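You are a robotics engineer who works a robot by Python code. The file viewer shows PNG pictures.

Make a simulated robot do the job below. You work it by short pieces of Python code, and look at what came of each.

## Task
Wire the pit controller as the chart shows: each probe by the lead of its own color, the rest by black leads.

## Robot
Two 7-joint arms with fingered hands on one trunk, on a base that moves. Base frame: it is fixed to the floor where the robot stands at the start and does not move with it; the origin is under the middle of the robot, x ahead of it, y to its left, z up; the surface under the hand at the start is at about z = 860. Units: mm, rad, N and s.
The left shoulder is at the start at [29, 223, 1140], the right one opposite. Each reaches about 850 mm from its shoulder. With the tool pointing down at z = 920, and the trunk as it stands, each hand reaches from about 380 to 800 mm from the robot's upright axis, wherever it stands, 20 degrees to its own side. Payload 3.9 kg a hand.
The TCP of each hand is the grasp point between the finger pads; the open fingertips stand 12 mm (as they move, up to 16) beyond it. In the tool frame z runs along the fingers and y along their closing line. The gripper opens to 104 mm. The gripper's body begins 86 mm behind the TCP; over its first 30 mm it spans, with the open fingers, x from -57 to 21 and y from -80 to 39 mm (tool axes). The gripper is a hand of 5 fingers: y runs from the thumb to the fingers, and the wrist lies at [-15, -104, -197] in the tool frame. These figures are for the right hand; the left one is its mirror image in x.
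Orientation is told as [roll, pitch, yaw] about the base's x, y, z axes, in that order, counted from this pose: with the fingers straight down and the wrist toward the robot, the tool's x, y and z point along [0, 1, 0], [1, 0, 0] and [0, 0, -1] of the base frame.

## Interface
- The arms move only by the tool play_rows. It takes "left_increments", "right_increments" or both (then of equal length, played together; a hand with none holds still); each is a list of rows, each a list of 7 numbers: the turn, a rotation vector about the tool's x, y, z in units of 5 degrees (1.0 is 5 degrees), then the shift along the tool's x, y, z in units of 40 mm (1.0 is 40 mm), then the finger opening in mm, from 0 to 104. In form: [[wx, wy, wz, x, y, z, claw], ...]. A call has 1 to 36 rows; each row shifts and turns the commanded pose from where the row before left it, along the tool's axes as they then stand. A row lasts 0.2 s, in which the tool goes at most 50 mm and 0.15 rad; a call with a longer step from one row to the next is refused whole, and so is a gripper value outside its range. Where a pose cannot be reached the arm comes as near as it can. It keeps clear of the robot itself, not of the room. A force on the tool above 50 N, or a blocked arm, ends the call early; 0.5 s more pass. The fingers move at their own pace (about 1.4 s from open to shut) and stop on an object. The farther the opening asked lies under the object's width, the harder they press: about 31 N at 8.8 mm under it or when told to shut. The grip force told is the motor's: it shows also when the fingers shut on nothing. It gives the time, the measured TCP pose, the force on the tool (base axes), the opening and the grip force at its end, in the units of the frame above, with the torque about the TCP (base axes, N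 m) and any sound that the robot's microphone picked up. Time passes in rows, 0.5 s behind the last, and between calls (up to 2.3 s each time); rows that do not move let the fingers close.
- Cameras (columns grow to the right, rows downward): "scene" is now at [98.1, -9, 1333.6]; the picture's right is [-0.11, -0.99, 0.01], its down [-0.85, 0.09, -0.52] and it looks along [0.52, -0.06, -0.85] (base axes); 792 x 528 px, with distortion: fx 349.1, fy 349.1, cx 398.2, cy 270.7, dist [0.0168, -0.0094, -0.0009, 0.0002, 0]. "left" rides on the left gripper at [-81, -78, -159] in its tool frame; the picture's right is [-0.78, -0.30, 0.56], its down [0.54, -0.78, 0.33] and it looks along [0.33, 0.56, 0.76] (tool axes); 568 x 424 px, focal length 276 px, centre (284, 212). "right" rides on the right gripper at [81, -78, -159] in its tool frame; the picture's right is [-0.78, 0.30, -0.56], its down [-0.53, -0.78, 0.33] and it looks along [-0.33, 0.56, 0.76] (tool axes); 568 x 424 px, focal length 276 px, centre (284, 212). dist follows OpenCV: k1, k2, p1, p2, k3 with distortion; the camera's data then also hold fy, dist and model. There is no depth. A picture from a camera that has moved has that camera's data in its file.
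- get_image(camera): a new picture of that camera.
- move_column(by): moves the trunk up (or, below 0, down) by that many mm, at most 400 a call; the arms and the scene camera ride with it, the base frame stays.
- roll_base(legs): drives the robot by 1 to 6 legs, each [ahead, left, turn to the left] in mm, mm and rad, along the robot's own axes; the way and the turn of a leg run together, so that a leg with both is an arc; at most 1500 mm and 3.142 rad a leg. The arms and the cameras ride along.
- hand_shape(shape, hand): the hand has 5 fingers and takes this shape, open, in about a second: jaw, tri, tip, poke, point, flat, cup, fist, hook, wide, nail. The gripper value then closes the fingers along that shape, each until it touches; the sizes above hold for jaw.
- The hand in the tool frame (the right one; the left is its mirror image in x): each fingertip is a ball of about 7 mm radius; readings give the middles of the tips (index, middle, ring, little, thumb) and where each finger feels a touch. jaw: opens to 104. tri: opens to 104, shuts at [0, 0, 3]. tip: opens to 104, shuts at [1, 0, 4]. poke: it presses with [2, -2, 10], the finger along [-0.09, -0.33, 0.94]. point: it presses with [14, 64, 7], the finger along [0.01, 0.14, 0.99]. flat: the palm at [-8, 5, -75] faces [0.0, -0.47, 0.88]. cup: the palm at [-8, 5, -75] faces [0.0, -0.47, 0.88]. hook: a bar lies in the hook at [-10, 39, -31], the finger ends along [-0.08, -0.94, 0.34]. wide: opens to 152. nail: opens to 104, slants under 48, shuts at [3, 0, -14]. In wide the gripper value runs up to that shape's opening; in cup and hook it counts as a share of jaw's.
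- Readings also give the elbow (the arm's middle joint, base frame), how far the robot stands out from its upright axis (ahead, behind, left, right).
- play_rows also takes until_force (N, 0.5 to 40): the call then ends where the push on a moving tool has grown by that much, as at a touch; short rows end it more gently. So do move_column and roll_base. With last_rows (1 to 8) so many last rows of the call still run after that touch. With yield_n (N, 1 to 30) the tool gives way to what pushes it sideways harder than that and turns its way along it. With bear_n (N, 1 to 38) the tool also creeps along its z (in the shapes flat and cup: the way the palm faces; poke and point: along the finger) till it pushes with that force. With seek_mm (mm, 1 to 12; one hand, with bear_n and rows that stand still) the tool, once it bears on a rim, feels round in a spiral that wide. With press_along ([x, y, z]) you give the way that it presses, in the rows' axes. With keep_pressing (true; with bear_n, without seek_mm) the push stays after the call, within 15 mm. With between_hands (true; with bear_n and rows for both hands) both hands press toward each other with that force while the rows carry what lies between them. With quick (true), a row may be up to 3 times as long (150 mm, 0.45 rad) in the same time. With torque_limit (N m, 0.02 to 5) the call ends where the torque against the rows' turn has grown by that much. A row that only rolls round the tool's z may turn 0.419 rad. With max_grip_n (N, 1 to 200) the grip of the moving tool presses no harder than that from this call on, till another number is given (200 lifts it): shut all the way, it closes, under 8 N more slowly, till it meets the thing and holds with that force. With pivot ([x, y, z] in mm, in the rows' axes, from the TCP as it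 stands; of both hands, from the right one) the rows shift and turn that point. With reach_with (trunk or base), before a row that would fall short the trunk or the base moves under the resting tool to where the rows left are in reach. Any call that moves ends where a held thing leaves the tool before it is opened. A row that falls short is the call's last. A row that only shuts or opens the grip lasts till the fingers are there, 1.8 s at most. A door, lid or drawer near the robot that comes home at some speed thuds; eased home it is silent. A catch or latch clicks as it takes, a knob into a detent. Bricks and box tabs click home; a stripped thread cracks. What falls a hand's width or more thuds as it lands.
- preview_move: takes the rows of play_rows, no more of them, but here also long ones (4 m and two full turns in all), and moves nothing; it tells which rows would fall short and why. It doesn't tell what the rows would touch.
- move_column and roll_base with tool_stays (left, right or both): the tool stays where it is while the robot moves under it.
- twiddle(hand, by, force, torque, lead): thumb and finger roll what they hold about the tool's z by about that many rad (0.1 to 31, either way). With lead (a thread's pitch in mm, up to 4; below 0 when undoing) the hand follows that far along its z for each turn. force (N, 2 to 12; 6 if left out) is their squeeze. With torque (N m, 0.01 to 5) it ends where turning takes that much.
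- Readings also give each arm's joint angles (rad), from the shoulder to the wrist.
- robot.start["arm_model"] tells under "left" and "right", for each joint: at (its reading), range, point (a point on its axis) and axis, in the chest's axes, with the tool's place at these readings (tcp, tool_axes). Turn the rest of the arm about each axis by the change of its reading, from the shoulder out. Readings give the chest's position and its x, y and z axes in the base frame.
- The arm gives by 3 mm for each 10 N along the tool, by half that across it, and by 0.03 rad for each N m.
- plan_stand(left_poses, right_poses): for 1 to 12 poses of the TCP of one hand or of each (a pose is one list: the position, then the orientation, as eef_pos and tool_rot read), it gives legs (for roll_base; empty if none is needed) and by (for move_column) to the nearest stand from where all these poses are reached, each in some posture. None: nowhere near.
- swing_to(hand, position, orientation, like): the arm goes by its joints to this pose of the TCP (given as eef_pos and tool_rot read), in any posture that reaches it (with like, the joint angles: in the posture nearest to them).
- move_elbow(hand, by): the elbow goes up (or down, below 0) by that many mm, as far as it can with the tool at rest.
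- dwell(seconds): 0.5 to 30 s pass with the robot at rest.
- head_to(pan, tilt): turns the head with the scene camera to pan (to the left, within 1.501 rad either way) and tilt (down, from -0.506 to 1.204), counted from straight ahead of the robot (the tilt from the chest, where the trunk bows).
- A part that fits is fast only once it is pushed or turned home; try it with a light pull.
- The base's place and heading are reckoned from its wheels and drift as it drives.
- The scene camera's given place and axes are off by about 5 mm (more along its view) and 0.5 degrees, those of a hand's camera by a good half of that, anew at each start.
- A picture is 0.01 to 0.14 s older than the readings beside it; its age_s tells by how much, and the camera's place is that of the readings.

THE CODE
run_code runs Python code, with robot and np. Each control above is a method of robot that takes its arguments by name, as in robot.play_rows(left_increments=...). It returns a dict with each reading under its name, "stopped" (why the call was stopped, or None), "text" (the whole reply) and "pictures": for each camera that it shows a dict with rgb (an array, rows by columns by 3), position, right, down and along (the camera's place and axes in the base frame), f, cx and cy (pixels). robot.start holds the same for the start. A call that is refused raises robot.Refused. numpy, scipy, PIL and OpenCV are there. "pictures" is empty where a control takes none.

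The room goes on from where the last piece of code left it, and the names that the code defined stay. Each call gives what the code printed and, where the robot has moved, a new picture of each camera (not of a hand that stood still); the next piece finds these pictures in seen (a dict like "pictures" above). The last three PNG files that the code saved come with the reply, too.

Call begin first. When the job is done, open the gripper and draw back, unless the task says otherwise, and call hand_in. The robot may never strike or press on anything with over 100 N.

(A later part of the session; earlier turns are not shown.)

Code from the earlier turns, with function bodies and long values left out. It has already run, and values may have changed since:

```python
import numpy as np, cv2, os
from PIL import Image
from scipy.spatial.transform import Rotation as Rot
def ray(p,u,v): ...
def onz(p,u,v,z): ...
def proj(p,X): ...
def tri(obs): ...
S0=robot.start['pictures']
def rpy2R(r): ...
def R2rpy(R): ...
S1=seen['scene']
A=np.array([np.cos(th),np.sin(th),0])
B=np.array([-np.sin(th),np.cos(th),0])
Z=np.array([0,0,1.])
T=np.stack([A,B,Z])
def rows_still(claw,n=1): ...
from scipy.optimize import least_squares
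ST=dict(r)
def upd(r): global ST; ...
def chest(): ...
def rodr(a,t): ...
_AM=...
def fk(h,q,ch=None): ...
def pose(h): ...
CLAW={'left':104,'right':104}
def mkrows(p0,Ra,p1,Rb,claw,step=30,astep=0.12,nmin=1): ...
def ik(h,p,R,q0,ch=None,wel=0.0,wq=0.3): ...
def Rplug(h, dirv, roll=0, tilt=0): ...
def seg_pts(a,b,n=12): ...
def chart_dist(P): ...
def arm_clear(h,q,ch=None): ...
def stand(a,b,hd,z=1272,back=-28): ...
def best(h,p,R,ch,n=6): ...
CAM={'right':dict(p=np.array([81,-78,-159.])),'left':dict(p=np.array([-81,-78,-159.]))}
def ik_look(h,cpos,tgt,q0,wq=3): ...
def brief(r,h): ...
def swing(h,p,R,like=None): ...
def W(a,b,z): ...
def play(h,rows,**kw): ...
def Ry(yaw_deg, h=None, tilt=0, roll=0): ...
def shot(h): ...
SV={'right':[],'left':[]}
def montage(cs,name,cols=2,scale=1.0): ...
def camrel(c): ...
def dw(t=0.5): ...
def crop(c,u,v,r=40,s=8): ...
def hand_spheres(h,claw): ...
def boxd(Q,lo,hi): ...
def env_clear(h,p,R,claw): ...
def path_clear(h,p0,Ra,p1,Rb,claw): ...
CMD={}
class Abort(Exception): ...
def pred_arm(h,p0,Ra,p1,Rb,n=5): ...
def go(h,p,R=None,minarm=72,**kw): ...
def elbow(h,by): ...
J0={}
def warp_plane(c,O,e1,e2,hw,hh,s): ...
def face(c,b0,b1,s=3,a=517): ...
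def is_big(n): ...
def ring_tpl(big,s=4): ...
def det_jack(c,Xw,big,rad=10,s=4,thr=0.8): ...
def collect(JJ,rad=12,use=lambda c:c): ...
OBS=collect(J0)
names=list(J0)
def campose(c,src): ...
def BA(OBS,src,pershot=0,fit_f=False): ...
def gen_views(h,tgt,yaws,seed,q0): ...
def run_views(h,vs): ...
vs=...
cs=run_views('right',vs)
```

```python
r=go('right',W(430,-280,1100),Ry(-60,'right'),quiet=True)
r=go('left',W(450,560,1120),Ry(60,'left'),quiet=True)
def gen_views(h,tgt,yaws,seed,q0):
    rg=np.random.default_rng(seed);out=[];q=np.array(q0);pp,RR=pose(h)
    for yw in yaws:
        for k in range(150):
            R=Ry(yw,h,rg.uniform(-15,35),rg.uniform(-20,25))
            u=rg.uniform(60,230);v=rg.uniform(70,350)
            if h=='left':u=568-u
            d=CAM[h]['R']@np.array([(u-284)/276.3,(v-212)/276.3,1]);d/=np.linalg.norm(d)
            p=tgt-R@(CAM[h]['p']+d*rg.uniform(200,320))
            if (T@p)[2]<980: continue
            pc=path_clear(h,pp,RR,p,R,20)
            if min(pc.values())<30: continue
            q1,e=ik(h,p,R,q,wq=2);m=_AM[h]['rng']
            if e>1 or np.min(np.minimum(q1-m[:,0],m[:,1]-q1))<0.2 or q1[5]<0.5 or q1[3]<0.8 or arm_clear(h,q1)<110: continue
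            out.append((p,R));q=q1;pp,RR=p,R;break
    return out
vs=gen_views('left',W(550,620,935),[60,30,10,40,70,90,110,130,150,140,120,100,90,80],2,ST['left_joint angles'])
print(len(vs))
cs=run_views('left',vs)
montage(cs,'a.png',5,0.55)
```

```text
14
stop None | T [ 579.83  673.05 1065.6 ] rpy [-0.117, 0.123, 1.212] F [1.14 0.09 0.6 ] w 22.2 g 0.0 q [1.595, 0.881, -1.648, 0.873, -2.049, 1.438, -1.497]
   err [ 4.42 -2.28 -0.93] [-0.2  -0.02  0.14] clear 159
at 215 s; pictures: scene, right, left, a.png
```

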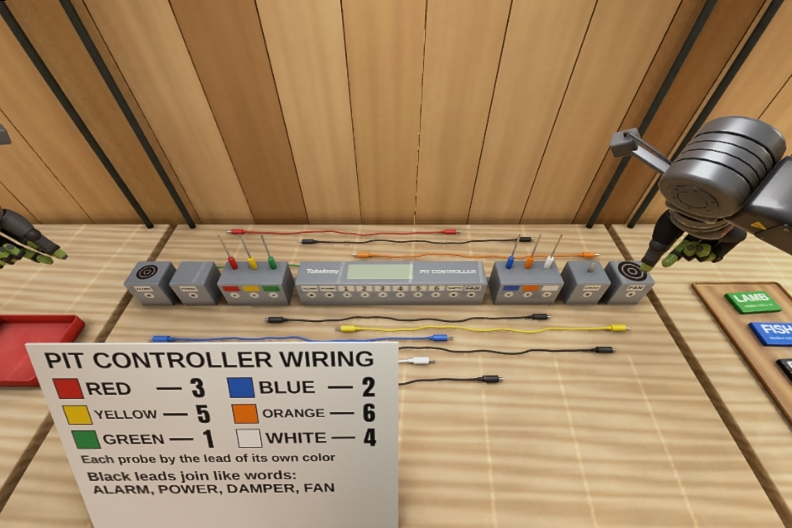

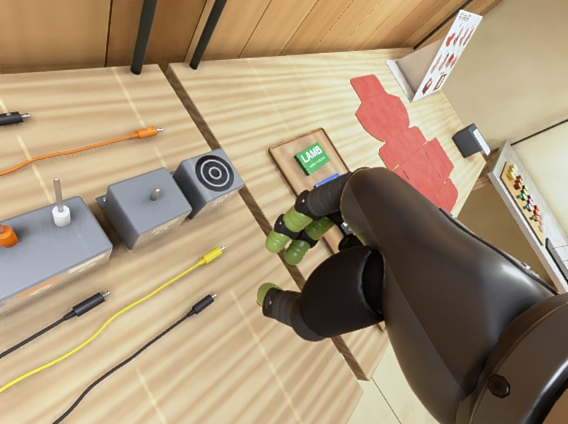

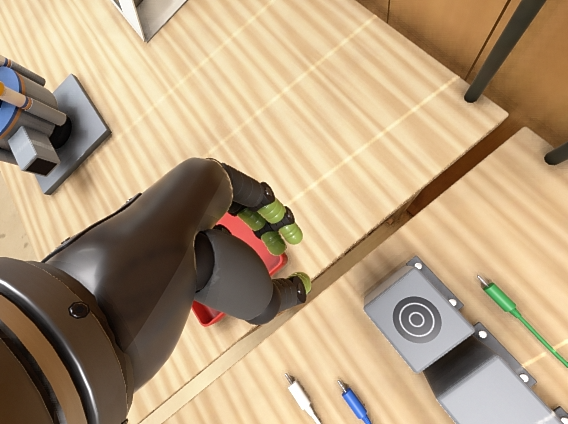

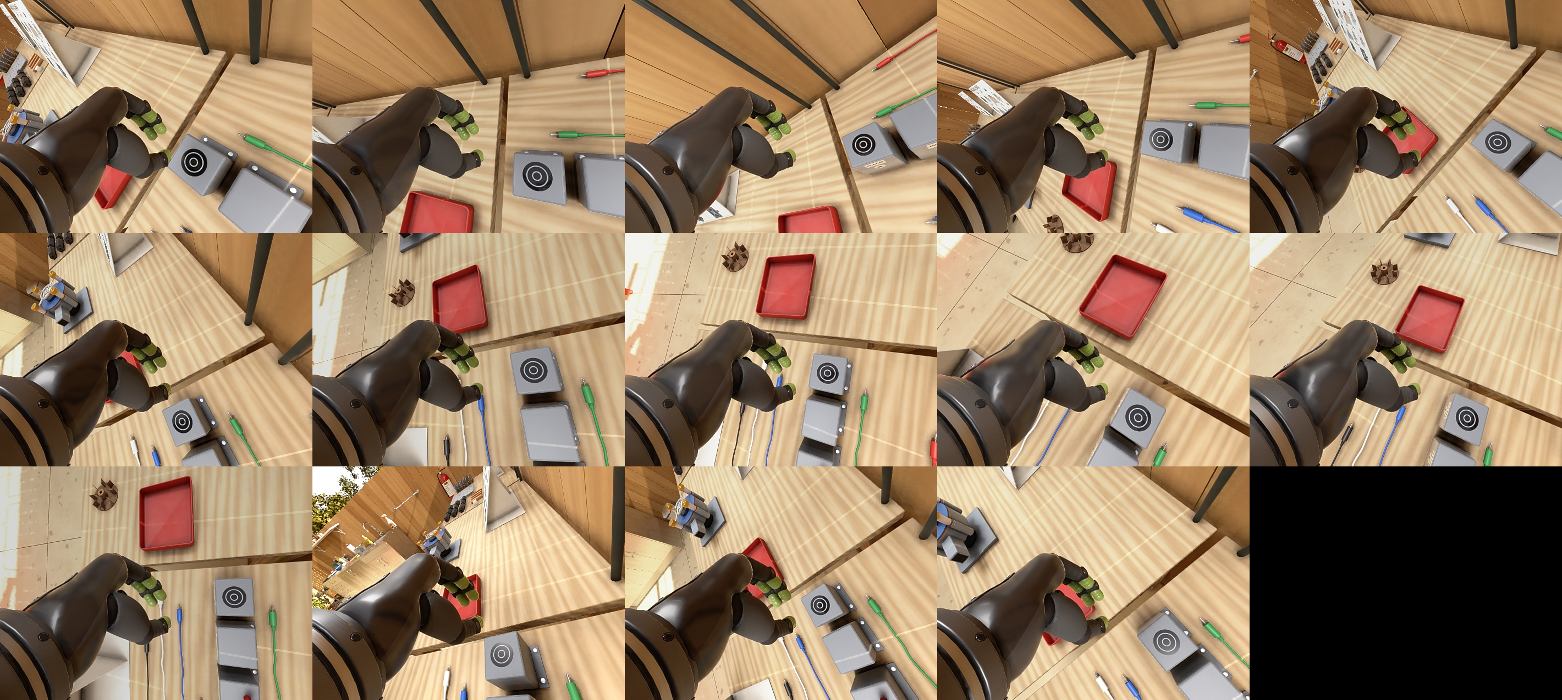

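```python
def det_bull(c,Xw,rad=16,s=3):
    uv=proj(c,Xw)
    if (Xw-c['position'])@c['along']<30 or not(20<uv[0]<548 and 20<uv[1]<404): return None
    im=warp_plane(c,Xw,-B,-A,20+rad,20+rad,s).astype(np.float32).mean(2)
    best=None
    # point symmetry: radial gradient alignment
    g=cv2.GaussianBlur(im,(0,0),1.5);gx=cv2.Sobel(g,cv2.CV_32F,1,0);gy=cv2.Sobel(g,cv2.CV_32F,0,1)
    mag=np.hypot(gx,gy)+1e-6;c2=(gx*gx-gy*gy)/mag;s2=2*gx*gy/mag
    xs=np.arange(-20*s,20*s+1)/s;X,Y=np.meshgrid(xs,xs);r=np.hypot(X,Y)+1e-6;w=((r>3)&(r<20))/r
    m=cv2.matchTemplate(c2,(w*(X*X-Y*Y)/r**2).astype(np.float32),cv2.TM_CCORR)+cv2.matchTemplate(s2,(w*2*X*Y/r**2).astype(np.float32),cv2.TM_CCORR)
    nrm=cv2.matchTemplate(mag,w.astype(np.float32),cv2.TM_CCORR)
    _,mx,_,(x,y)=cv2.minMaxLoc(m)
    if x in(0,m.shape[1]-1) or y in(0,m.shape[0]-1) or mx/nrm[y,x]<0.85: return None
    dx=0.5*(m[y,x-1]-m[y,x+1])/(m[y,x-1]-2*m[y,x]+m[y,x+1]);dy=0.5*(m[y-1,x]-m[y+1,x])/(m[y-1,x]-2*m[y,x]+m[y+1,x])
    P=Xw-B*((x+dx)/s-rad)-A*((y+dy)/s-rad)
    return proj(c,P),mx/nrm[y,x],P
BU={'bR':np.array([546,-384,935.]),'bL':np.array([546,620,935.])}
OBS=collect(J0)
for h in SV:
    for i,c in enumerate(SV[h]):
        n='bR' if h=='right' else 'bL'
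        d=det_bull(c,W(*BU[n]))
        if d is not None: OBS.append((h,i,n,d[0]))
print(len(OBS),sum(o[2]=='bR' for o in OBS),sum(o[2]=='bL' for o in OBS))
ALL=dict(J0);ALL.update(BU);names=list(ALL);NP=len(names)*3
NOM={h:dict(p=np.array([81. if h=='right' else -81.,-78,-159]),R=CAM[h]['R']) for h in CAM}
# nominal camera-in-tool from all shots
for h in SV:
    ps=[];Rs=[]
    for c in SV[h]:
        Rc=np.stack([c['right'],c['down'],c['along']],1);ps.append(c['tR'].T@(c['position']-c['tp']));Rs.append(c['tR'].T@Rc)
    NOM[h]=dict(p=np.mean(ps,0),R=Rot.from_matrix(Rs).mean().as_matrix());print(h,NOM[h]['p'],np.std(ps,0))
    df=[c['tR'].T@(fk(h,c['q'],c['ch'])[0]-c['tp']) for c in SV[h]];print(' fk-tcp',np.mean(df,0),np.std(df,0))
def toolpose(c,src):
    h=c['hand'];L=[]
    if 'c' in src:
        Rc=np.stack([c['right'],c['down'],c['along']],1);R=Rot.from_matrix(Rc@NOM[h]['R'].T).as_matrix();L.append((c['position']-R@NOM[h]['p'],R))
    if 't' in src: L.append((c['tp'],c['tR']))
    if 'f' in src: L.append(fk(h,c['q'],c['ch'])[:2])
    return np.mean([l[0] for l in L],0),Rot.from_matrix([l[1] for l in L]).mean().as_matrix()
def BA(OBS,src,pershot=0,fit_f=False):
    shots=sorted({(o[0],o[1]) for o in OBS});base={s:toolpose(SV[s[0]][s[1]],src) for s in shots}
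    si={s:i for i,s in enumerate(shots)};X0=np.array([ALL[n] for n in names])
    oi=np.array([si[(o[0],o[1])] for o in OBS]);oj=np.array([names.index(o[2]) for o in OBS]);uv=np.array([o[3] for o in OBS])
    hs=np.array([0 if s[0]=='right' else 1 for s in shots]);bp=np.array([base[s][0] for s in shots]);bR=np.array([base[s][1] for s in shots])
    NPp=np.array([NOM['right']['p'],NOM['left']['p']]);NR=np.array([NOM['right']['R'],NOM['left']['R']])
    def f(x,ret=False):
        J=x[:NP].reshape(-1,3);E=x[NP:NP+14].reshape(2,7);D=x[NP+14:].reshape(-1,6)
        p,R=bp,bR
        if pershot: p=p+D[:,:3];R=Rot.from_rotvec(D[:,3:]/1000).as_matrix()@R
        cp=p+np.einsum('nij,nj->ni',R,(NPp+E[:,:3])[hs]);cR=R@(NR@Rot.from_rotvec(E[:,3:6]/1000).as_matrix())[hs]
        X=np.einsum('nji,nj->ni',cR[oi],(J@T)[oj]-cp[oi]);F=276.3*(1+E[hs[oi],6]/1000*fit_f)
        res=np.array([284,212])+F[:,None]*X[:,:2]/X[:,2:]-uv
        if ret: return res
        pri=[(E/np.array([20,20,20,40,40,40,100])).ravel(),0.01*(J-X0).ravel()]
        if pershot: pri.append((D*0.2/np.array([pershot]*3+[2.5*pershot]*3)).ravel())
        return np.concatenate([res.ravel()]+pri)
    x0=np.r_[X0.ravel(),np.zeros(14),np.zeros(6*len(shots) if pershot else 0)]
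    s=least_squares(f,x0,loss='soft_l1');return s.x,f(s.x,True),shots
for src in ['c','t','f','ct','ctf']:
    x,res,shots=BA(OBS,src,0,False);print(src,np.sqrt((res**2).mean()),x[NP:NP+7],x[NP+7:NP+14])
for ff in (False,True):
    x,res,shots=BA(OBS,'ct',0.6,ff);print(ff,np.sqrt((res**2).mean()),x[NP:NP+7],x[NP+7:NP+14],x[NP+14:].reshape(-1,6).std(0))
```

```text
114 17 17
right [  80.82  -78.73 -159.05] [0.88 0.93 0.97]
 fk-tcp [-0.01 -1.01 -1.74] [1.13 0.86 1.09]
left [ -81.21  -78.19 -158.1 ] [0.93 0.87 0.92]
 fk-tcp [ 0.85 -0.02 -0.73] [1.43 0.73 0.91]
c 0.7935387059418741 [ 2.92  4.92  1.48 -4.73  8.73 -0.43  0.  ] [-0.18 -2.47 -4.03 -3.26  1.85  2.14  0.  ]
t 0.6666934945934515 [ 3.43  5.18 -0.06 -7.72  9.24 -2.77  0.  ] [ 0.07 -6.26 -3.55  8.32 -6.3  -4.6   0.  ]
f 0.8018594529420385 [ 0.98  5.08 -1.71 -0.95  0.49  1.35  0.  ] [ 1.67 -3.78 -4.69  4.87  0.29 -5.78  0.  ]
ct 0.5660948593228639 [ 3.35  5.15  0.62 -6.92  9.39 -1.61  0.  ] [-0.16 -4.34 -3.89  2.37 -2.38 -1.15  0.  ]
ctf 0.5168157020127186 [ 2.51  5.07 -0.16 -4.7   6.43 -0.66 -0.  ] [ 0.55 -4.18 -4.19  3.47 -1.06 -2.66  0.  ]
False 0.11115326739797941 [ 1.53  4.57  0.58 -1.75  4.26  0.83 -0.  ] [-0.47 -4.32 -3.25  1.99 -4.71 -2.21 -0.  ] [0.44 0.44 0.2  0.33 0.32 0.47]
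True 0.11090048660263205 [ 1.74  4.25  0.31 -1.57  4.69  0.95  2.04] [-0.61 -4.47 -3.51  1.8  -4.75 -2.15  1.36] [0.44 0.44 0.2  0.33 0.32 0.47]
at 215 s; pictures: none, as the robot has not moved
```

```python
x,res,shots=BA(OBS,'ctf',0.6,False);print(np.sqrt((res**2).mean()),x[NP:NP+7],x[NP+7:NP+14],x[NP+14:].reshape(-1,6).std(0))
JK={n:x[:NP].reshape(-1,3)[i] for i,n in enumerate(names)}
for n in names: print(n,JK[n])
EX={}
for k,h in enumerate(['right','left']):
    e=x[NP+7*k:NP+7*k+6];EX[h]=dict(p=NOM[h]['p']+e[:3],R=NOM[h]['R']@Rot.from_rotvec(e[3:]/1000).as_matrix())
def cal(c,src='ctf'):
    h=c['hand'];p,R=toolpose(c,src);d=dict(c);Rc=R@EX[h]['R']
    d.update(position=p+R@EX[h]['p'],right=Rc[:,0],down=Rc[:,1],along=Rc[:,2],P=p,Rm=R,raw=c);return d
def toolcam(c):
    h=c['hand'];d=dict(c);Rc=EX[h]['R'];d.update(position=EX[h]['p'],right=Rc[:,0],down=Rc[:,1],along=Rc[:,2]);return d
ims=[]
for h in ['right','left']:
    c=toolcam(SV[h][-1]);s=8;u0,v0=284,255;im=crop(c,u0,v0,60,s).copy()
    for t in c['tips'][[0,1,4]]:
        uv=proj(c,t);dist=(t-c['position'])@c['along'];cc=((uv-[u0-60,v0-60])*s+(s-1)/2)
        cv2.circle(im,tuple(int(v) for v in cc),int(7*276.3/dist*s),(255,0,0),1)
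    ims.append(im)
montage(ims,'a.png',2,0.8)
```

```text
0.1110551959625864 [ 1.32  4.62  0.22 -1.25  3.69  1.15 -0.  ] [-0.07 -4.51 -3.67  3.42 -4.59 -3.12 -0.  ] [0.42 0.43 0.18 0.35 0.3  0.48]
cFAN [516.26 -48.33 900.34]
cDAMPER [516.   -11.28 900.31]
c6 [515.88  25.73 900.12]
c5 [515.7   62.78 899.76]
c4 [515.37  99.84 899.96]
c3 [514.96 136.86 900.04]
c2 [514.59 173.87 900.16]
c1 [514.1  210.83 900.56]
cPOWER [513.81 247.78 900.62]
cALARM [514.02 284.91 899.63]
blue [ 516.82 -126.78  900.37]
orange [ 517.21 -166.75  900.18]
white [ 517.54 -206.8   900.15]
DAMPER [ 518.31 -291.8   899.92]
FAN [ 518.49 -381.63  900.76]
green [513.   363.26 900.4 ]
yellow [512.78 403.23 900.19]
red [512.67 443.28 899.74]
POWER [511.96 528.52 899.83]
ALARM [511.07 618.69 899.84]
bR [ 552.51 -381.97  934.73]
bL [543.66 618.99 936.4 ]
at 215 s; pictures: a.png
```

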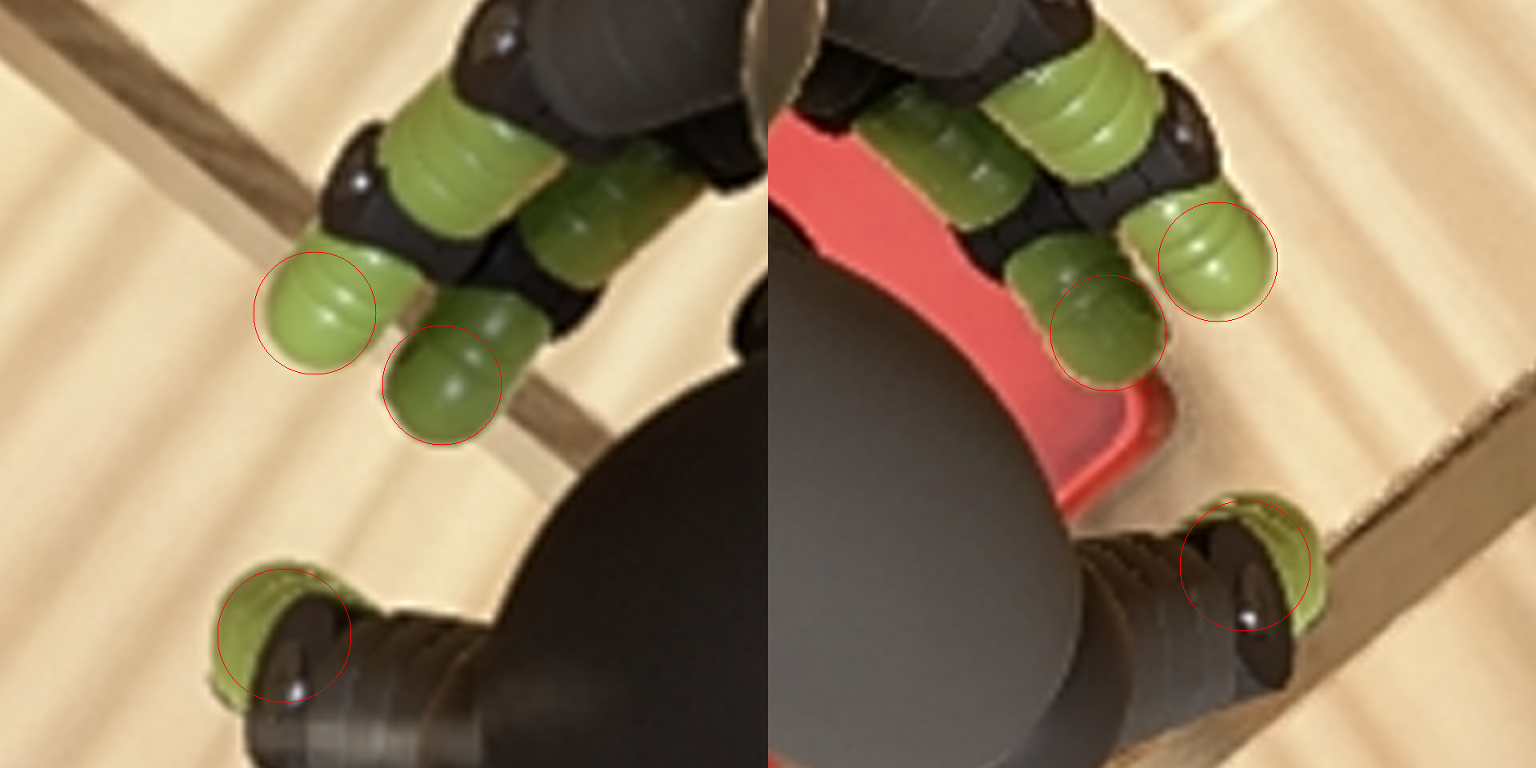

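```python
JW={n:T.T@v for n,v in JK.items()}
P=np.array([JW[n] for n in J0]);d=np.linalg.svd(P[:,:2]-P[:,:2].mean(0))[2][0];d*=np.sign(d@B[:2])
th=np.arctan2(-d[0],d[1]);A=np.array([np.cos(th),np.sin(th),0]);B=np.array([-np.sin(th),np.cos(th),0]);T=np.stack([A,B,Z]);print(np.degrees(th))
JK={n:T@v for n,v in JW.items()}
FA=np.mean([JK[n][0] for n in J0]);print(FA,[round(JK[n][0]-FA,1) for n in J0])
for n in J0: JK[n][0]=FA;JK[n][2]=900.1
print({n:round(JK[n][1],1) for n in J0})
def ortho(c,a0,a1,b0,b1,s=1.3,z=865,grid=50):
    im=warp_plane(c,W((a0+a1)/2,(b0+b1)/2,z),-B,-A,(b1-b0)/2,(a1-a0)/2,s).copy()
    if grid:
        for a in range(int(np.ceil(a0/grid))*grid,int(a1)+1,grid):
            y=int(round((a1-a)*s));cv2.line(im,(0,y),(8,y),(255,0,255),1);cv2.putText(im,str(a),(10,y+4),0,0.38,(255,0,255),1)
            for b in range(int(np.ceil(b0/grid))*grid,int(b1)+1,grid): cv2.circle(im,(int(round((b1-b)*s)),y),1,(255,0,255),-1)
        for b in range(int(np.ceil(b0/grid))*grid,int(b1)+1,grid):
            x=int(round((b1-b)*s));cv2.putText(im,str(b),(x-12,12),0,0.38,(255,0,255),1)
    return im
sc=shot('scene')
# wall and chart from earlier views
print('chart TR',[T@tri([(S0['scene'],348,201),(sc,398,346)])[0]],'TL',T@tri([(S1,297,84),(sc,25,343)])[0])
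o,dd=ray(sc,398,346);o2,d2=ray(sc,25,343)
for zz in (1110,1120,1130):print(T@onz(sc,398,346,zz),T@onz(sc,25,343,zz))
r=go('left',W(450,520,1150),Ry(60,'left'),quiet=True)
r=go('right',W(450,-20,1280),Ry(-90,'right',-15),claw=14)
r=upd(robot.head_to(pan=-0.3,tilt=0.4))
c=shot('scene');p,R=pose('right')
im=warp_plane(c,p+R@[0,-40,-100],R[:,1],R[:,2],140,140,3).copy()
for y in range(-180,101,20):
    for z in range(-240,41,20): cv2.circle(im,(int((y+180)*3),int((z+240)*3)),3 if y==0 or z==0 else 1,(255,0,255),-1)
Image.fromarray(im).save('b.png');print(R.T@(c['position']-p),ST['right_fingertips'])
Image.fromarray(ortho(sc,250,800,-480,700)).save('a.png')
r=upd(robot.head_to(pan=0,tilt=0.85))
```

```text
-19.464058720592465
515.9119416238207 [np.float64(-0.0), np.float64(-0.0), np.float64(0.1), np.float64(0.3), np.float64(0.2), np.float64(0.1), np.float64(-0.0), np.float64(-0.2), np.float64(-0.2), np.float64(0.3), np.float64(-0.1), np.float64(0.0), np.float64(0.0), np.float64(0.2), np.float64(-0.3), np.float64(-0.2), np.float64(-0.1), np.float64(0.1), np.float64(0.1), np.float64(-0.1)]
{'cFAN': np.float64(-52.3), 'cDAMPER': np.float64(-15.2), 'c6': np.float64(21.8), 'c5': np.float64(58.9), 'c4': np.float64(95.9), 'c3': np.float64(132.9), 'c2': np.float64(169.9), 'c1': np.float64(206.9), 'cPOWER': np.float64(243.9), 'cALARM': np.float64(281.0), 'blue': np.float64(-130.7), 'orange': np.float64(-170.7), 'white': np.float64(-210.7), 'DAMPER': np.float64(-295.7), 'FAN': np.float64(-385.6), 'green': np.float64(359.3), 'yellow': np.float64(399.3), 'red': np.float64(439.4), 'POWER': np.float64(524.6), 'ALARM': np.float64(614.8)}
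chart TR [array([ 270.89,  107.09, 1125.36])] TL [ 330.01  620.37 1046.29]
[ 277.14  108.28 1110.  ] [ 286.91  546.81 1110.  ]
[ 271.58  108.36 1120.  ] [ 281.08  534.93 1120.  ]
[ 266.01  108.44 1130.  ] [ 275.25  523.06 1130.  ]
stop None | T [ 444.94  -17.75 1278.1 ] rpy [-0.257, -0.001, -1.902] F [ 0.8  -0.78  0.2 ] w 13.0 g 0.0 q [2.386, 0.014, -2.339, 1.175, -0.899, 2.005, -1.002]
   err [-5.06  2.25 -1.9 ] [-0.06 -0.28  0.49] clear 362
[-409.71 -103.92 -142.34] [[9.0, 13.8, 3.5], [-9.7, 14.7, 4.5], [-25.5, -6.8, -54.9], [-36.3, -8.4, -61.9], [-1.7, -14.6, 2.9]]
at 224 s; pictures: scene, right, left, b.png, a.png
```

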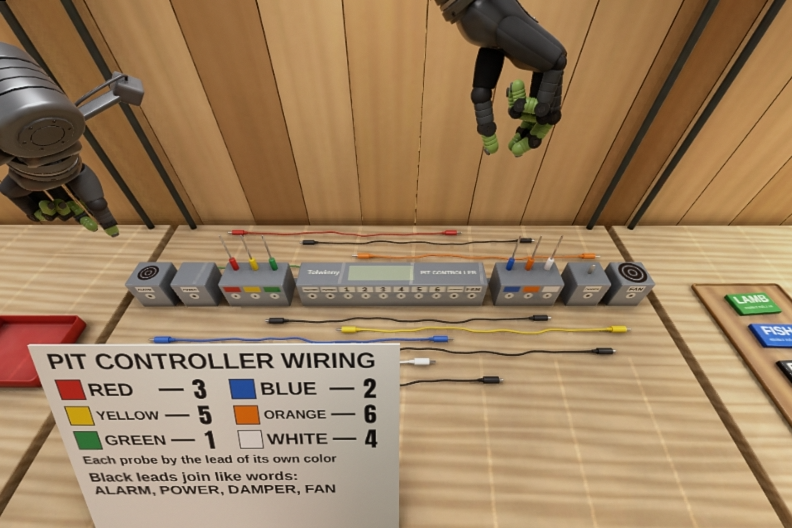

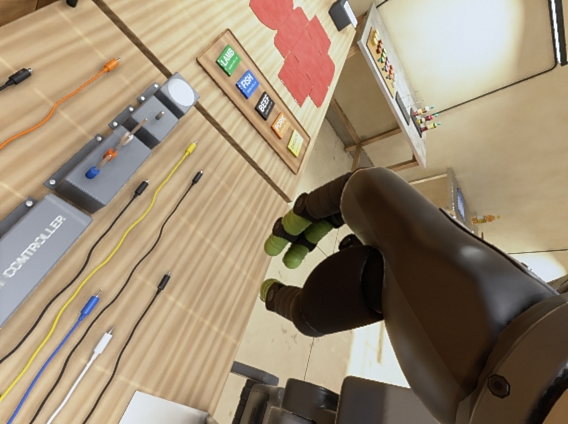

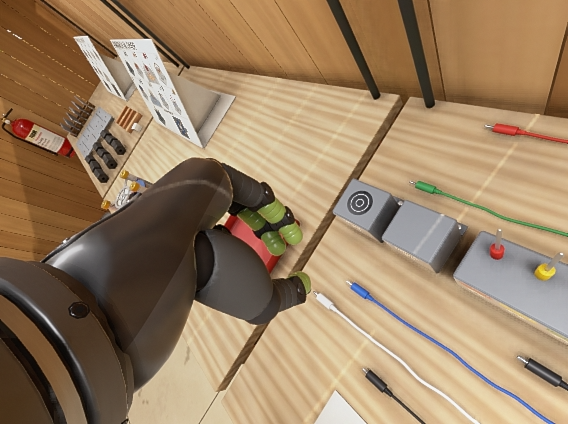

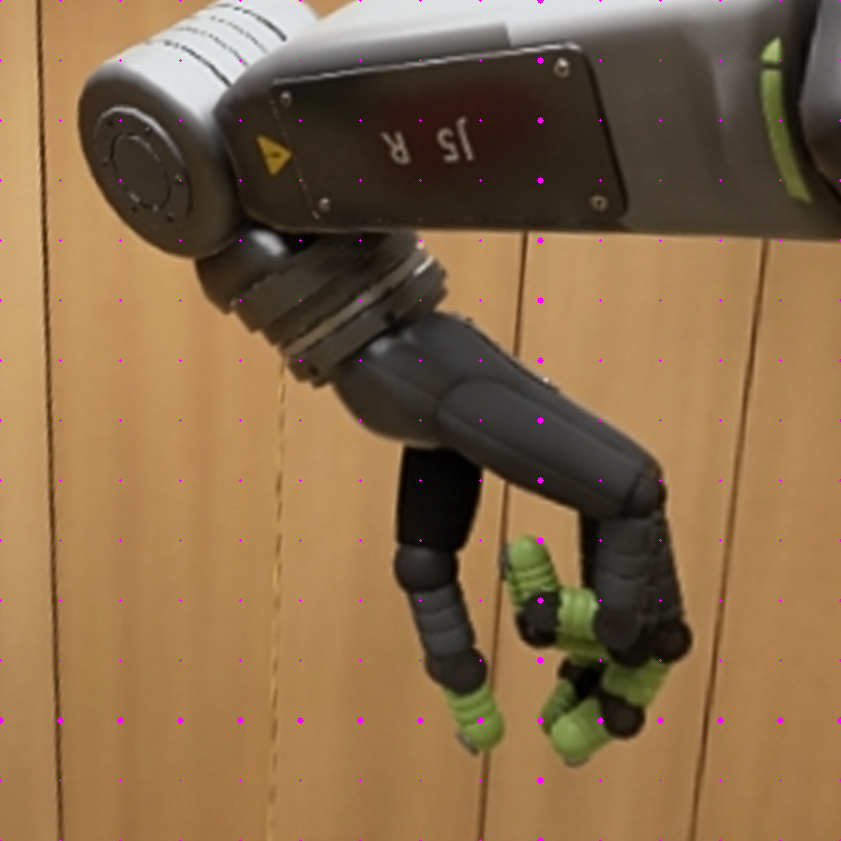

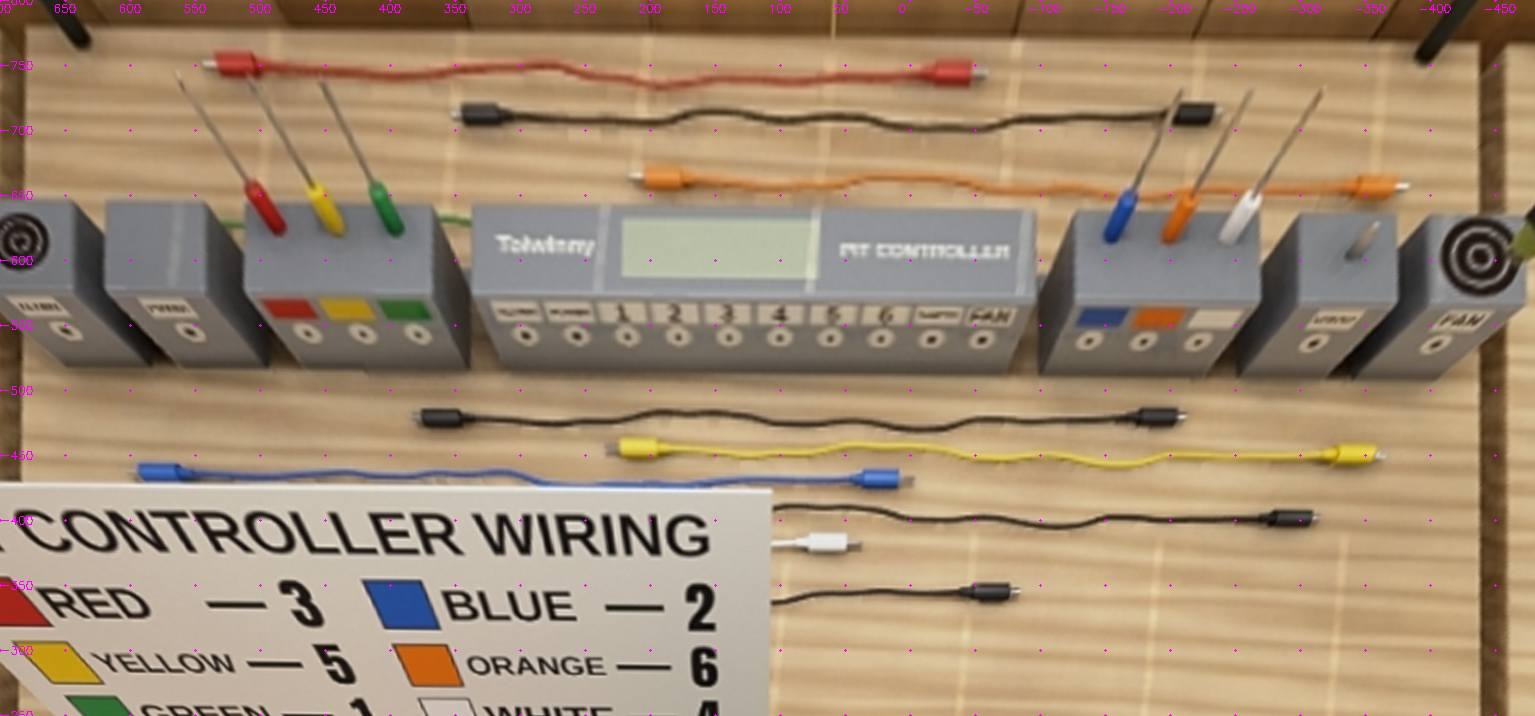

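```python
R_=[cal(c) for c in SV['right']];L_=[cal(c) for c in SV['left']]
def gray(im): return im.astype(np.float32).mean(2)
for (c1,c2,b) in [(R_[10],R_[7],-50),(R_[0],R_[6],-250),(L_[6],L_[7],300)]:
    sc_=[]
    for a in range(760,900,5):
        i1=gray(warp_plane(c1,W(a,b,915),-B,-Z,130,25,1));i2=gray(warp_plane(c2,W(a,b,915),-B,-Z,130,25,1))
        m=(i1>5)&(i2>5);g1=np.median(i1,0);g2=np.median(i2,0);g1=g1-cv2.GaussianBlur(g1[None],(0,0),6)[0];g2=g2-cv2.GaussianBlur(g2[None],(0,0),6)[0]
        sc_.append((round(float(np.corrcoef(g1,g2)[0,1]),2),a))
    print(sorted(sc_)[::-1][:4])
for n,obs in dict(blue=[(R_[0],350,29),(R_[5],401,46),(R_[11],188,86)],orange=[(R_[0],396,65),(R_[5],434,98),(R_[11],239,69)],white=[(R_[0],432,96),(R_[5],466,149),(R_[11],281,56)],
  red=[(L_[3],348,45),(L_[4],237,108)],yel=[(L_[4],287,82),(L_[5],183,145)],green=[(L_[4],347,45),(L_[5],219,120)],
  ytip=[(R_[2],232,269),(R_[3],200,245),(R_[4],215,250)]).items():
    X,e=tri(obs);print(n,T@X,np.round(e,1))
```

```text
[(0.56, 800), (0.45, 805), (0.42, 810), (0.33, 815)]
[(0.65, 795), (0.6, 790), (0.4, 785), (0.37, 800)]
[(0.76, 810), (0.48, 805), (0.24, 815), (-0.0, 895)]
blue [ 560.51 -131.31 1030.45] [0.5 0.3 0.5]
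orange [ 561.58 -171.31 1030.19] [0.6 0.3 0.5]
white [ 561.75 -212.04 1029.54] [0.9 0.2 0.9]
red [ 556.13  436.68 1032.51] [0.1 0.1]
yel [ 558.4   398.22 1029.95] [0.7 0.7]
green [ 560.25  358.86 1029.83] [0.4 0.4]
ytip [ 454.71 -375.    871.97] [0.6 0.2 0.6]
at 224 s; pictures: none, as the robot has not moved
```

```python
WALL=797
def hand_spheres(h,claw):
    w=claw/2+7;sg=1 if h=='right' else -1;e=max(0,claw-14)/2
    S=[(9,w,4,7),(-9,w,4,7),(0,-w,3,7.5),(9,30+e*.8,-3,7.5),(-9,30+e*.8,-3,7.5),(0,-25-e*.8,-17,10),(12,42+e*.5,-28,9),(-9,42+e*.5,-28,9),(12,38,-55,11),(12,33,-80,12),(0,-34-e*.5,-50,12),(0,-32-e*.3,-78,17),
       (-27,30,-30,10),(-27,3,-33,9),(-45,28,-35,10),(-42,3,-38,9),(-45,33,-78,13),(-17,5,-95,38),(-15,-30,-115,40),(-15,-60,-145,42),(-15,-104,-197,62),(87,-88,-173,32),(45,-90,-170,18)]
    S=np.array(S,float);S[:,0]*=sg;return S
def chart_dist(P):
    Q=P@T.T
    db=np.maximum(0,np.maximum(105-Q[:,1],Q[:,1]-535))
    p0=np.array([120,860.]);p1=np.array([278,1125.])
    az=Q[:,[0,2]];t=np.clip((az-p0)@(p1-p0)/((p1-p0)@(p1-p0)),0,1)
    return np.hypot(np.linalg.norm(az-(p0+t[:,None]*(p1-p0)),axis=1),db)
def env_clear(h,p,R,claw):
    S=hand_spheres(h,claw);P=p+S[:,:3]@R.T;Q=P@T.T;r=S[:,3]
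    d=dict(chart=chart_dist(P)-r,foot=boxd(Q,[120,105,850],[295,535,864])-r,table=Q[:,2]-860-r,wall=WALL-Q[:,0]-r,
      ctrl=boxd(Q,[516,-80,850],[588,309,935])-r,boxR=boxd(Q,[516,-421,850],[588,-105,935])-r,boxL=boxd(Q,[516,334,850],[588,650,935])-r,
      prR=boxd(Q,[557,-215,850],[565,-127,1030])-r,prL=boxd(Q,[557,355,850],[565,443,1030])-r,damp=boxd(Q,[545,-302,850],[565,-289,962])-r,
      poles=np.minimum(boxd(Q,[750,-520,850],[790,-385,1800]),boxd(Q,[750,620,850],[790,760,1800]))-r)
    return {k:v.min() for k,v in d.items()}
LAST={}
def look(h):
    c=cal(shot(h));LAST[h]=c;return c
def est(h):
    c=look(h);return c['P'],c['Rm']
def yawof(R): 
    x=T@R[:,0];return np.degrees(np.arctan2(-x[0],x[1]))
def mv(h,p,R=None,claw=None,step=30,astep=0.12,mind=6,ignore=(),minarm=72,fine=0,tol=0.7,verbose=False,**kw):
    p=np.array(p,float)
    for it in range(1+fine):
        p0,Ra=est(h)
        if R is None:R=Ra
        if claw is not None: CLAW[h]=claw
        d=np.linalg.norm(p-p0);an=Rot.from_matrix(Ra.T@R).magnitude()
        if it>0 and d<tol and an<0.006: break
        if it==0:
            pc=path_clear(h,p0,Ra,p,R,CLAW[h] if not HOLD[h] else 12);e0=env_clear(h,p0,Ra,CLAW[h] if not HOLD[h] else 12)
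            bad={k:round(v) for k,v in pc.items() if v<mind and v<e0[k]-0.5 and k not in ignore}
            if bad: raise Abort('too close %s'%bad)
            if d>15 or an>0.1:
                m,q,e=pred_arm(h,p0,Ra,p,R)
                if m<minarm and m<arm_clear(h,ST[h+'_joint angles'])-1: raise Abort('arm near chart %.0f %s'%(m,q))
        rows=mkrows(p0,Ra,p,R,CLAW[h],step,astep)
        for i in range(0,len(rows),35):
            rr=rows[i:i+35]+(rows_still(CLAW[h],1) if fine else [])
            if it==0:
                pv=robot.preview_move(**{h+'_increments':rr})
                if 'every row is in reach' not in pv['text']: raise Abort(pv['text'][:400])
            r=play(h,rr,**kw)
            if r['stopped']:
                brief(r,h)
                if 'until_force' in kw: return r
                raise Abort('stopped: '+str(r['stopped']))
    p1,R1=est(h);ac=arm_clear(h,ST[h+'_joint angles'])
    if verbose or np.linalg.norm(p1-p)>7 or ac<72:
        brief(r,h);print('   err',T@(p1-p),np.degrees(Rot.from_matrix(R1@R.T).as_rotvec())@T.T,'clear',round(ac))
    if np.linalg.norm(p1-p)>15: raise Abort('off target')
    return r
HOLD={'left':None,'right':None}
r=mv('right',W(380,-120,1050),Ry(-100,'right'),claw=24)
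r=mv('right',W(345,-62,930),Ry(-180,'right'),claw=24,fine=1,verbose=True)
c=look('right')
montage([ortho(c,290,420,-150,30,5,866,10)],'a.png',1)
```

```text
stop None | T [344.7  -62.73 929.9 ] rpy [-0.003, 0.006, 2.808] F [ 1.03  1.   -0.3 ] w 23.6 g 0.1 q [1.67, 0.504, -2.185, 1.607, -0.941, 1.393, 0.826]
   err [ 0.01 -0.58  0.89] [ 0.15 -0.35  0.28] clear 209
at 230 s; pictures: scene, right, a.png
```

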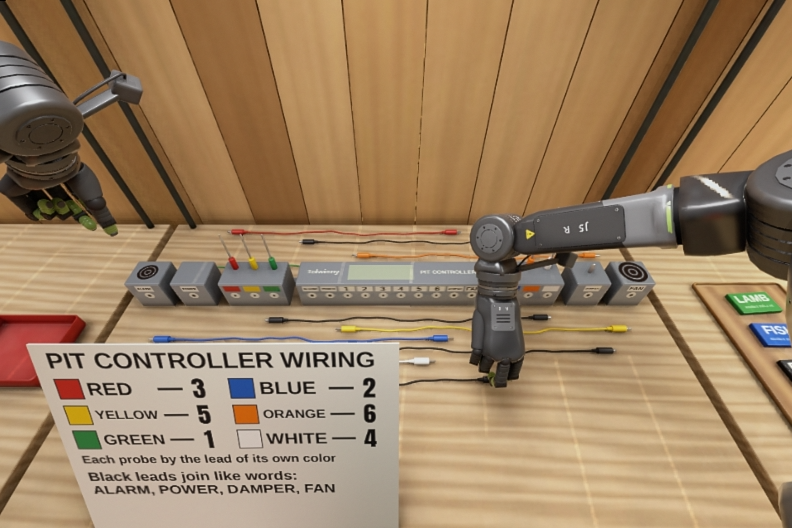

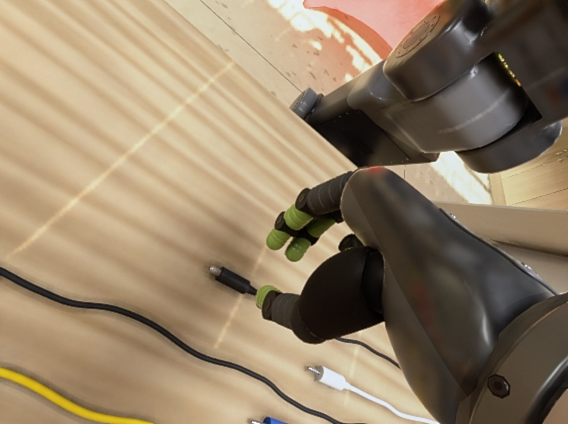

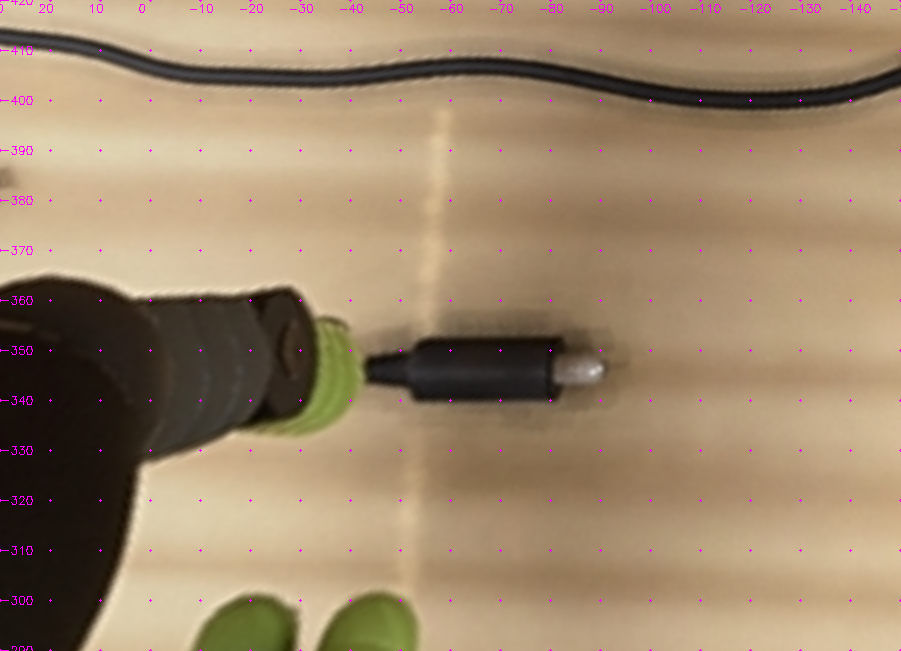

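```python
h='right';Rg=Ry(-180,h)
r=mv(h,W(346.3,-62.5,882),Rg,claw=22,fine=2,step=15)
p,R=est(h);print(T@p)
r=play(h,mkrows(p,R,p-16*Z,R,22,step=1.5),until_force=1.5);brief(r,h)
p,R=est(h);print(T@p,ST['right_fingertips']);print(r['text'][-700:])
```

```text
[346.36 -62.17 880.84]
stop stopped in row 8 (right hand): the force on the tool changed by as much as was asked; the commanded pose now lies on the row's line, as far along as the tool got | T [346.85 -62.5  872.  ] rpy [-0.001, -0.001, 2.808] F [ 1.04  0.05 -0.2 ] w 22.7 g 0.1 q [1.545, 0.456, -2.204, 1.499, -0.99, 1.335, 0.778]
  >> ["stopped in row 8 (right hand): the force on the tool changed by as much as was asked; the commanded pose now lies on the row's line, as far along as the tool got"]
[346.1  -61.99 873.27] [[9.8, 18.2, 3.9], [-9.1, 18.7, 4.1], [-25.5, -6.8, -54.9], [-36.3, -8.4, -61.9], [-0.6, -18.9, 3.5]]
-9.1, 18.7, 4.1], [-25.5, -6.8, -54.9], [-36.3, -8.4, -61.9], [-0.6, -18.9, 3.5]]
right_joint angles: [1.545, 0.456, -2.204, 1.499, -0.99, 1.335, 0.778]
right_elbow: [210.7, -334.2, 1249.4]
right joints allow a turn about the tool's z of: [1.745, -2.967]
trunk travel left (down, up): [-386.0, 5.0]
robot x, y, heading: [36.9, 104.9, -0.349]
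stands out: [515.0, 304.0, 590.0, 431.0]
chest position: [13.0, 115.1, 1273.5]
chest axes: [[0.9388, -0.3445, -0.0019], [0.3445, 0.9388, -0.001], [0.0021, 0.0003, 1.0]]
head pan, tilt: [0.0, 0.85]
stopped in row 8 (right hand): the force on the tool changed by as much as was asked; the commanded pose now lies on the row's line, as far along as the tool got
at 235 s; pictures: scene, right
```

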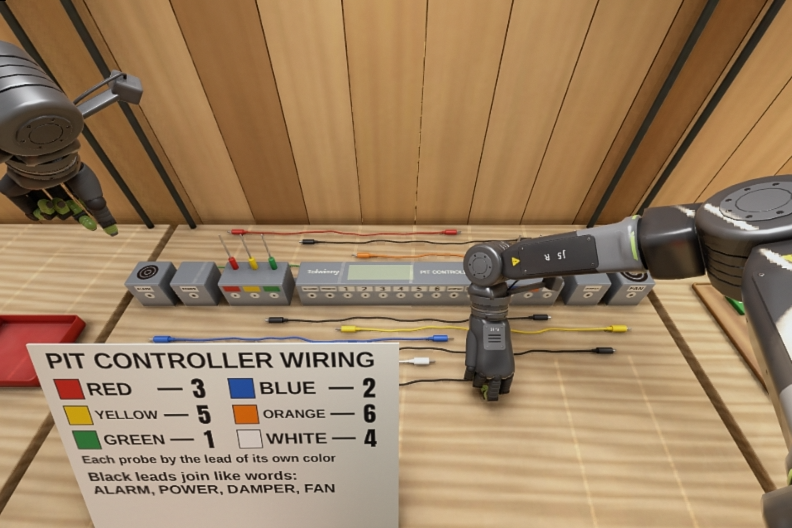

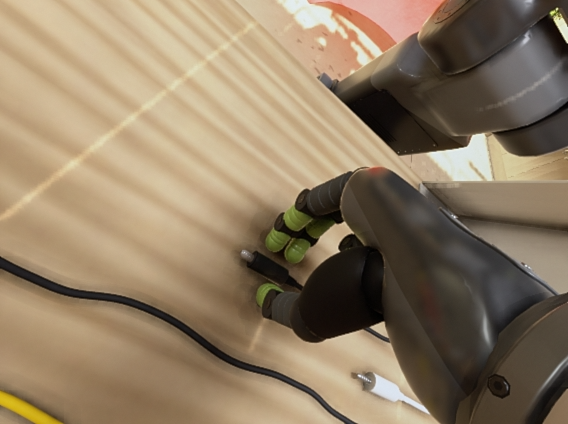

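```python
def grip(h,claw,n=1,**kw):
    CLAW[h]=claw;return play(h,rows_still(claw,n),**kw)
r=grip(h,0,2,max_grip_n=20);brief(r,h);print(r['right_fingertips'])
c0=look(h);HOLD[h]=True
p,R=est(h);r=mv(h,p+60*Z,R,step=8,verbose=True);print(r['right_fingertips'])
c1=look(h)
montage([crop(c0,270,262,45,8),crop(c1,270,262,45,8)],'a.png')
```

```text
stop None | T [346.94 -62.46 872.  ] rpy [-0.001, -0.001, 2.808] F [-0.61  0.53  1.8 ] w 7.0 g 19.9 q [1.545, 0.456, -2.204, 1.499, -0.99, 1.335, 0.778]
  >> ['right_touch: [[8.2, 5.4, 4.0], [-7.9, 6.2, 4.2], -, -, [-0.2, -5.8, 3.4]]']
[[9.0, 10.0, 3.5], [-9.0, 10.0, 4.4], [-25.1, -7.8, -58.7], [-36.4, -8.1, -65.2], [0.4, -11.2, 1.9]]
stop None | T [347.34 -61.79 933.3 ] rpy [-0.001, 0.001, 2.808] F [-0.82 -0.08 -0.6 ] w 4.8 g 19.9 q [1.665, 0.51, -2.166, 1.607, -0.948, 1.41, 0.836]
  >> ['right_touch: [[8.7, 4.3, 4.8], [-8.7, 4.7, 5.2], -, -, [0.2, -6.3, 4.8]]']
   err [-0.29  0.32  0.88] [-0.01 -0.09 -0.02] clear 208
[[8.9, 7.8, 3.6], [-8.7, 8.0, 3.0], [-24.9, -5.0, -66.2], [-37.2, -5.4, -70.8], [0.1, -10.0, 1.7]]
at 238 s; pictures: scene, right, a.png
```

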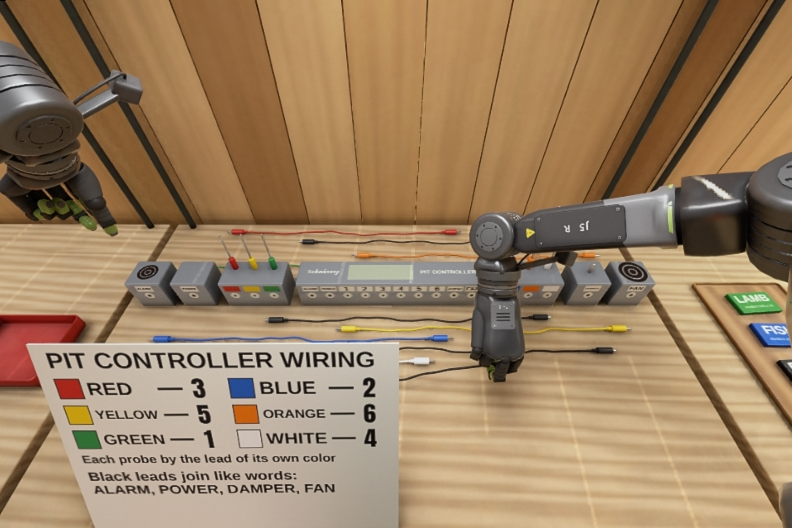

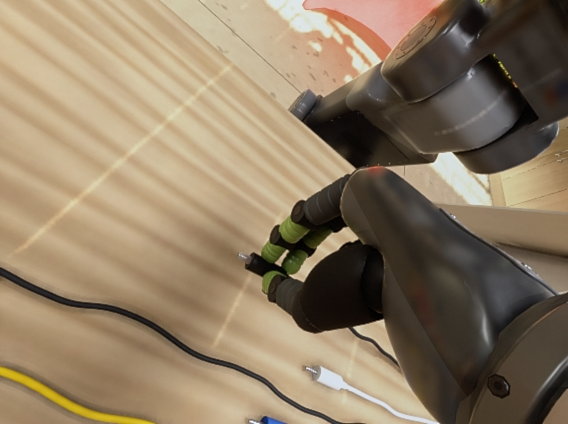

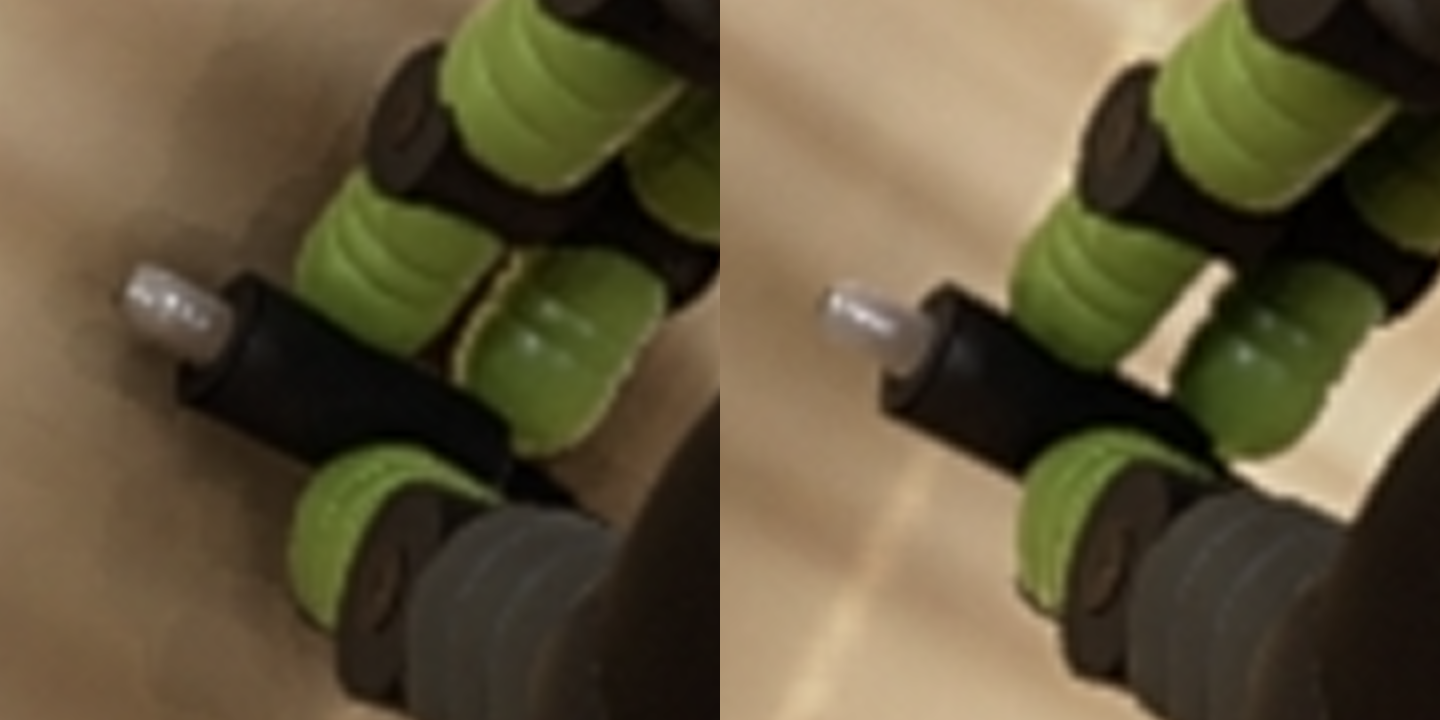

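```python
def touch(r,h): return r.get(h+'_touch')
p,R=est(h);r=mv(h,p-45*Z,R,step=15)
cs=[]
for k in range(3):
    print(r[h+'_gripper_width'],r[h+'_grasp_force'],touch(r,h),r[h+'_fingertips'])
    cs.append(crop(look(h),270,262,36,7));r=dw(2)
montage(cs,'a.png',3)
```

```text
4.8 20.2 [[8.6, 3.7, 4.7], [-8.7, 4.5, 4.7], None, None, [-0.7, -6.3, 4.6]] [[8.9, 7.8, 3.6], [-8.7, 8.0, 3.0], [-24.9, -5.0, -66.2], [-37.2, -5.4, -70.8], [0.1, -10.0, 1.7]]
4.0 15.3 [[7.5, 4.3, 4.5], [-8.6, 4.2, 4.9], None, None, [1.3, -6.7, 5.7]] [[7.1, 7.9, 3.9], [-8.0, 9.5, 4.4], [-24.8, -4.6, -65.1], [-37.2, -5.4, -70.8], [0.2, -11.0, 2.6]]
4.0 19.9 [[8.7, 3.9, 5.0], [-6.9, 4.8, 5.4], None, None, [1.6, -6.3, 5.3]] [[9.2, 7.3, 3.9], [-7.8, 9.0, 2.8], [-24.8, -4.6, -65.1], [-37.2, -5.4, -70.8], [0.0, -9.8, 3.4]]
at 245 s; pictures: scene, right, a.png
```

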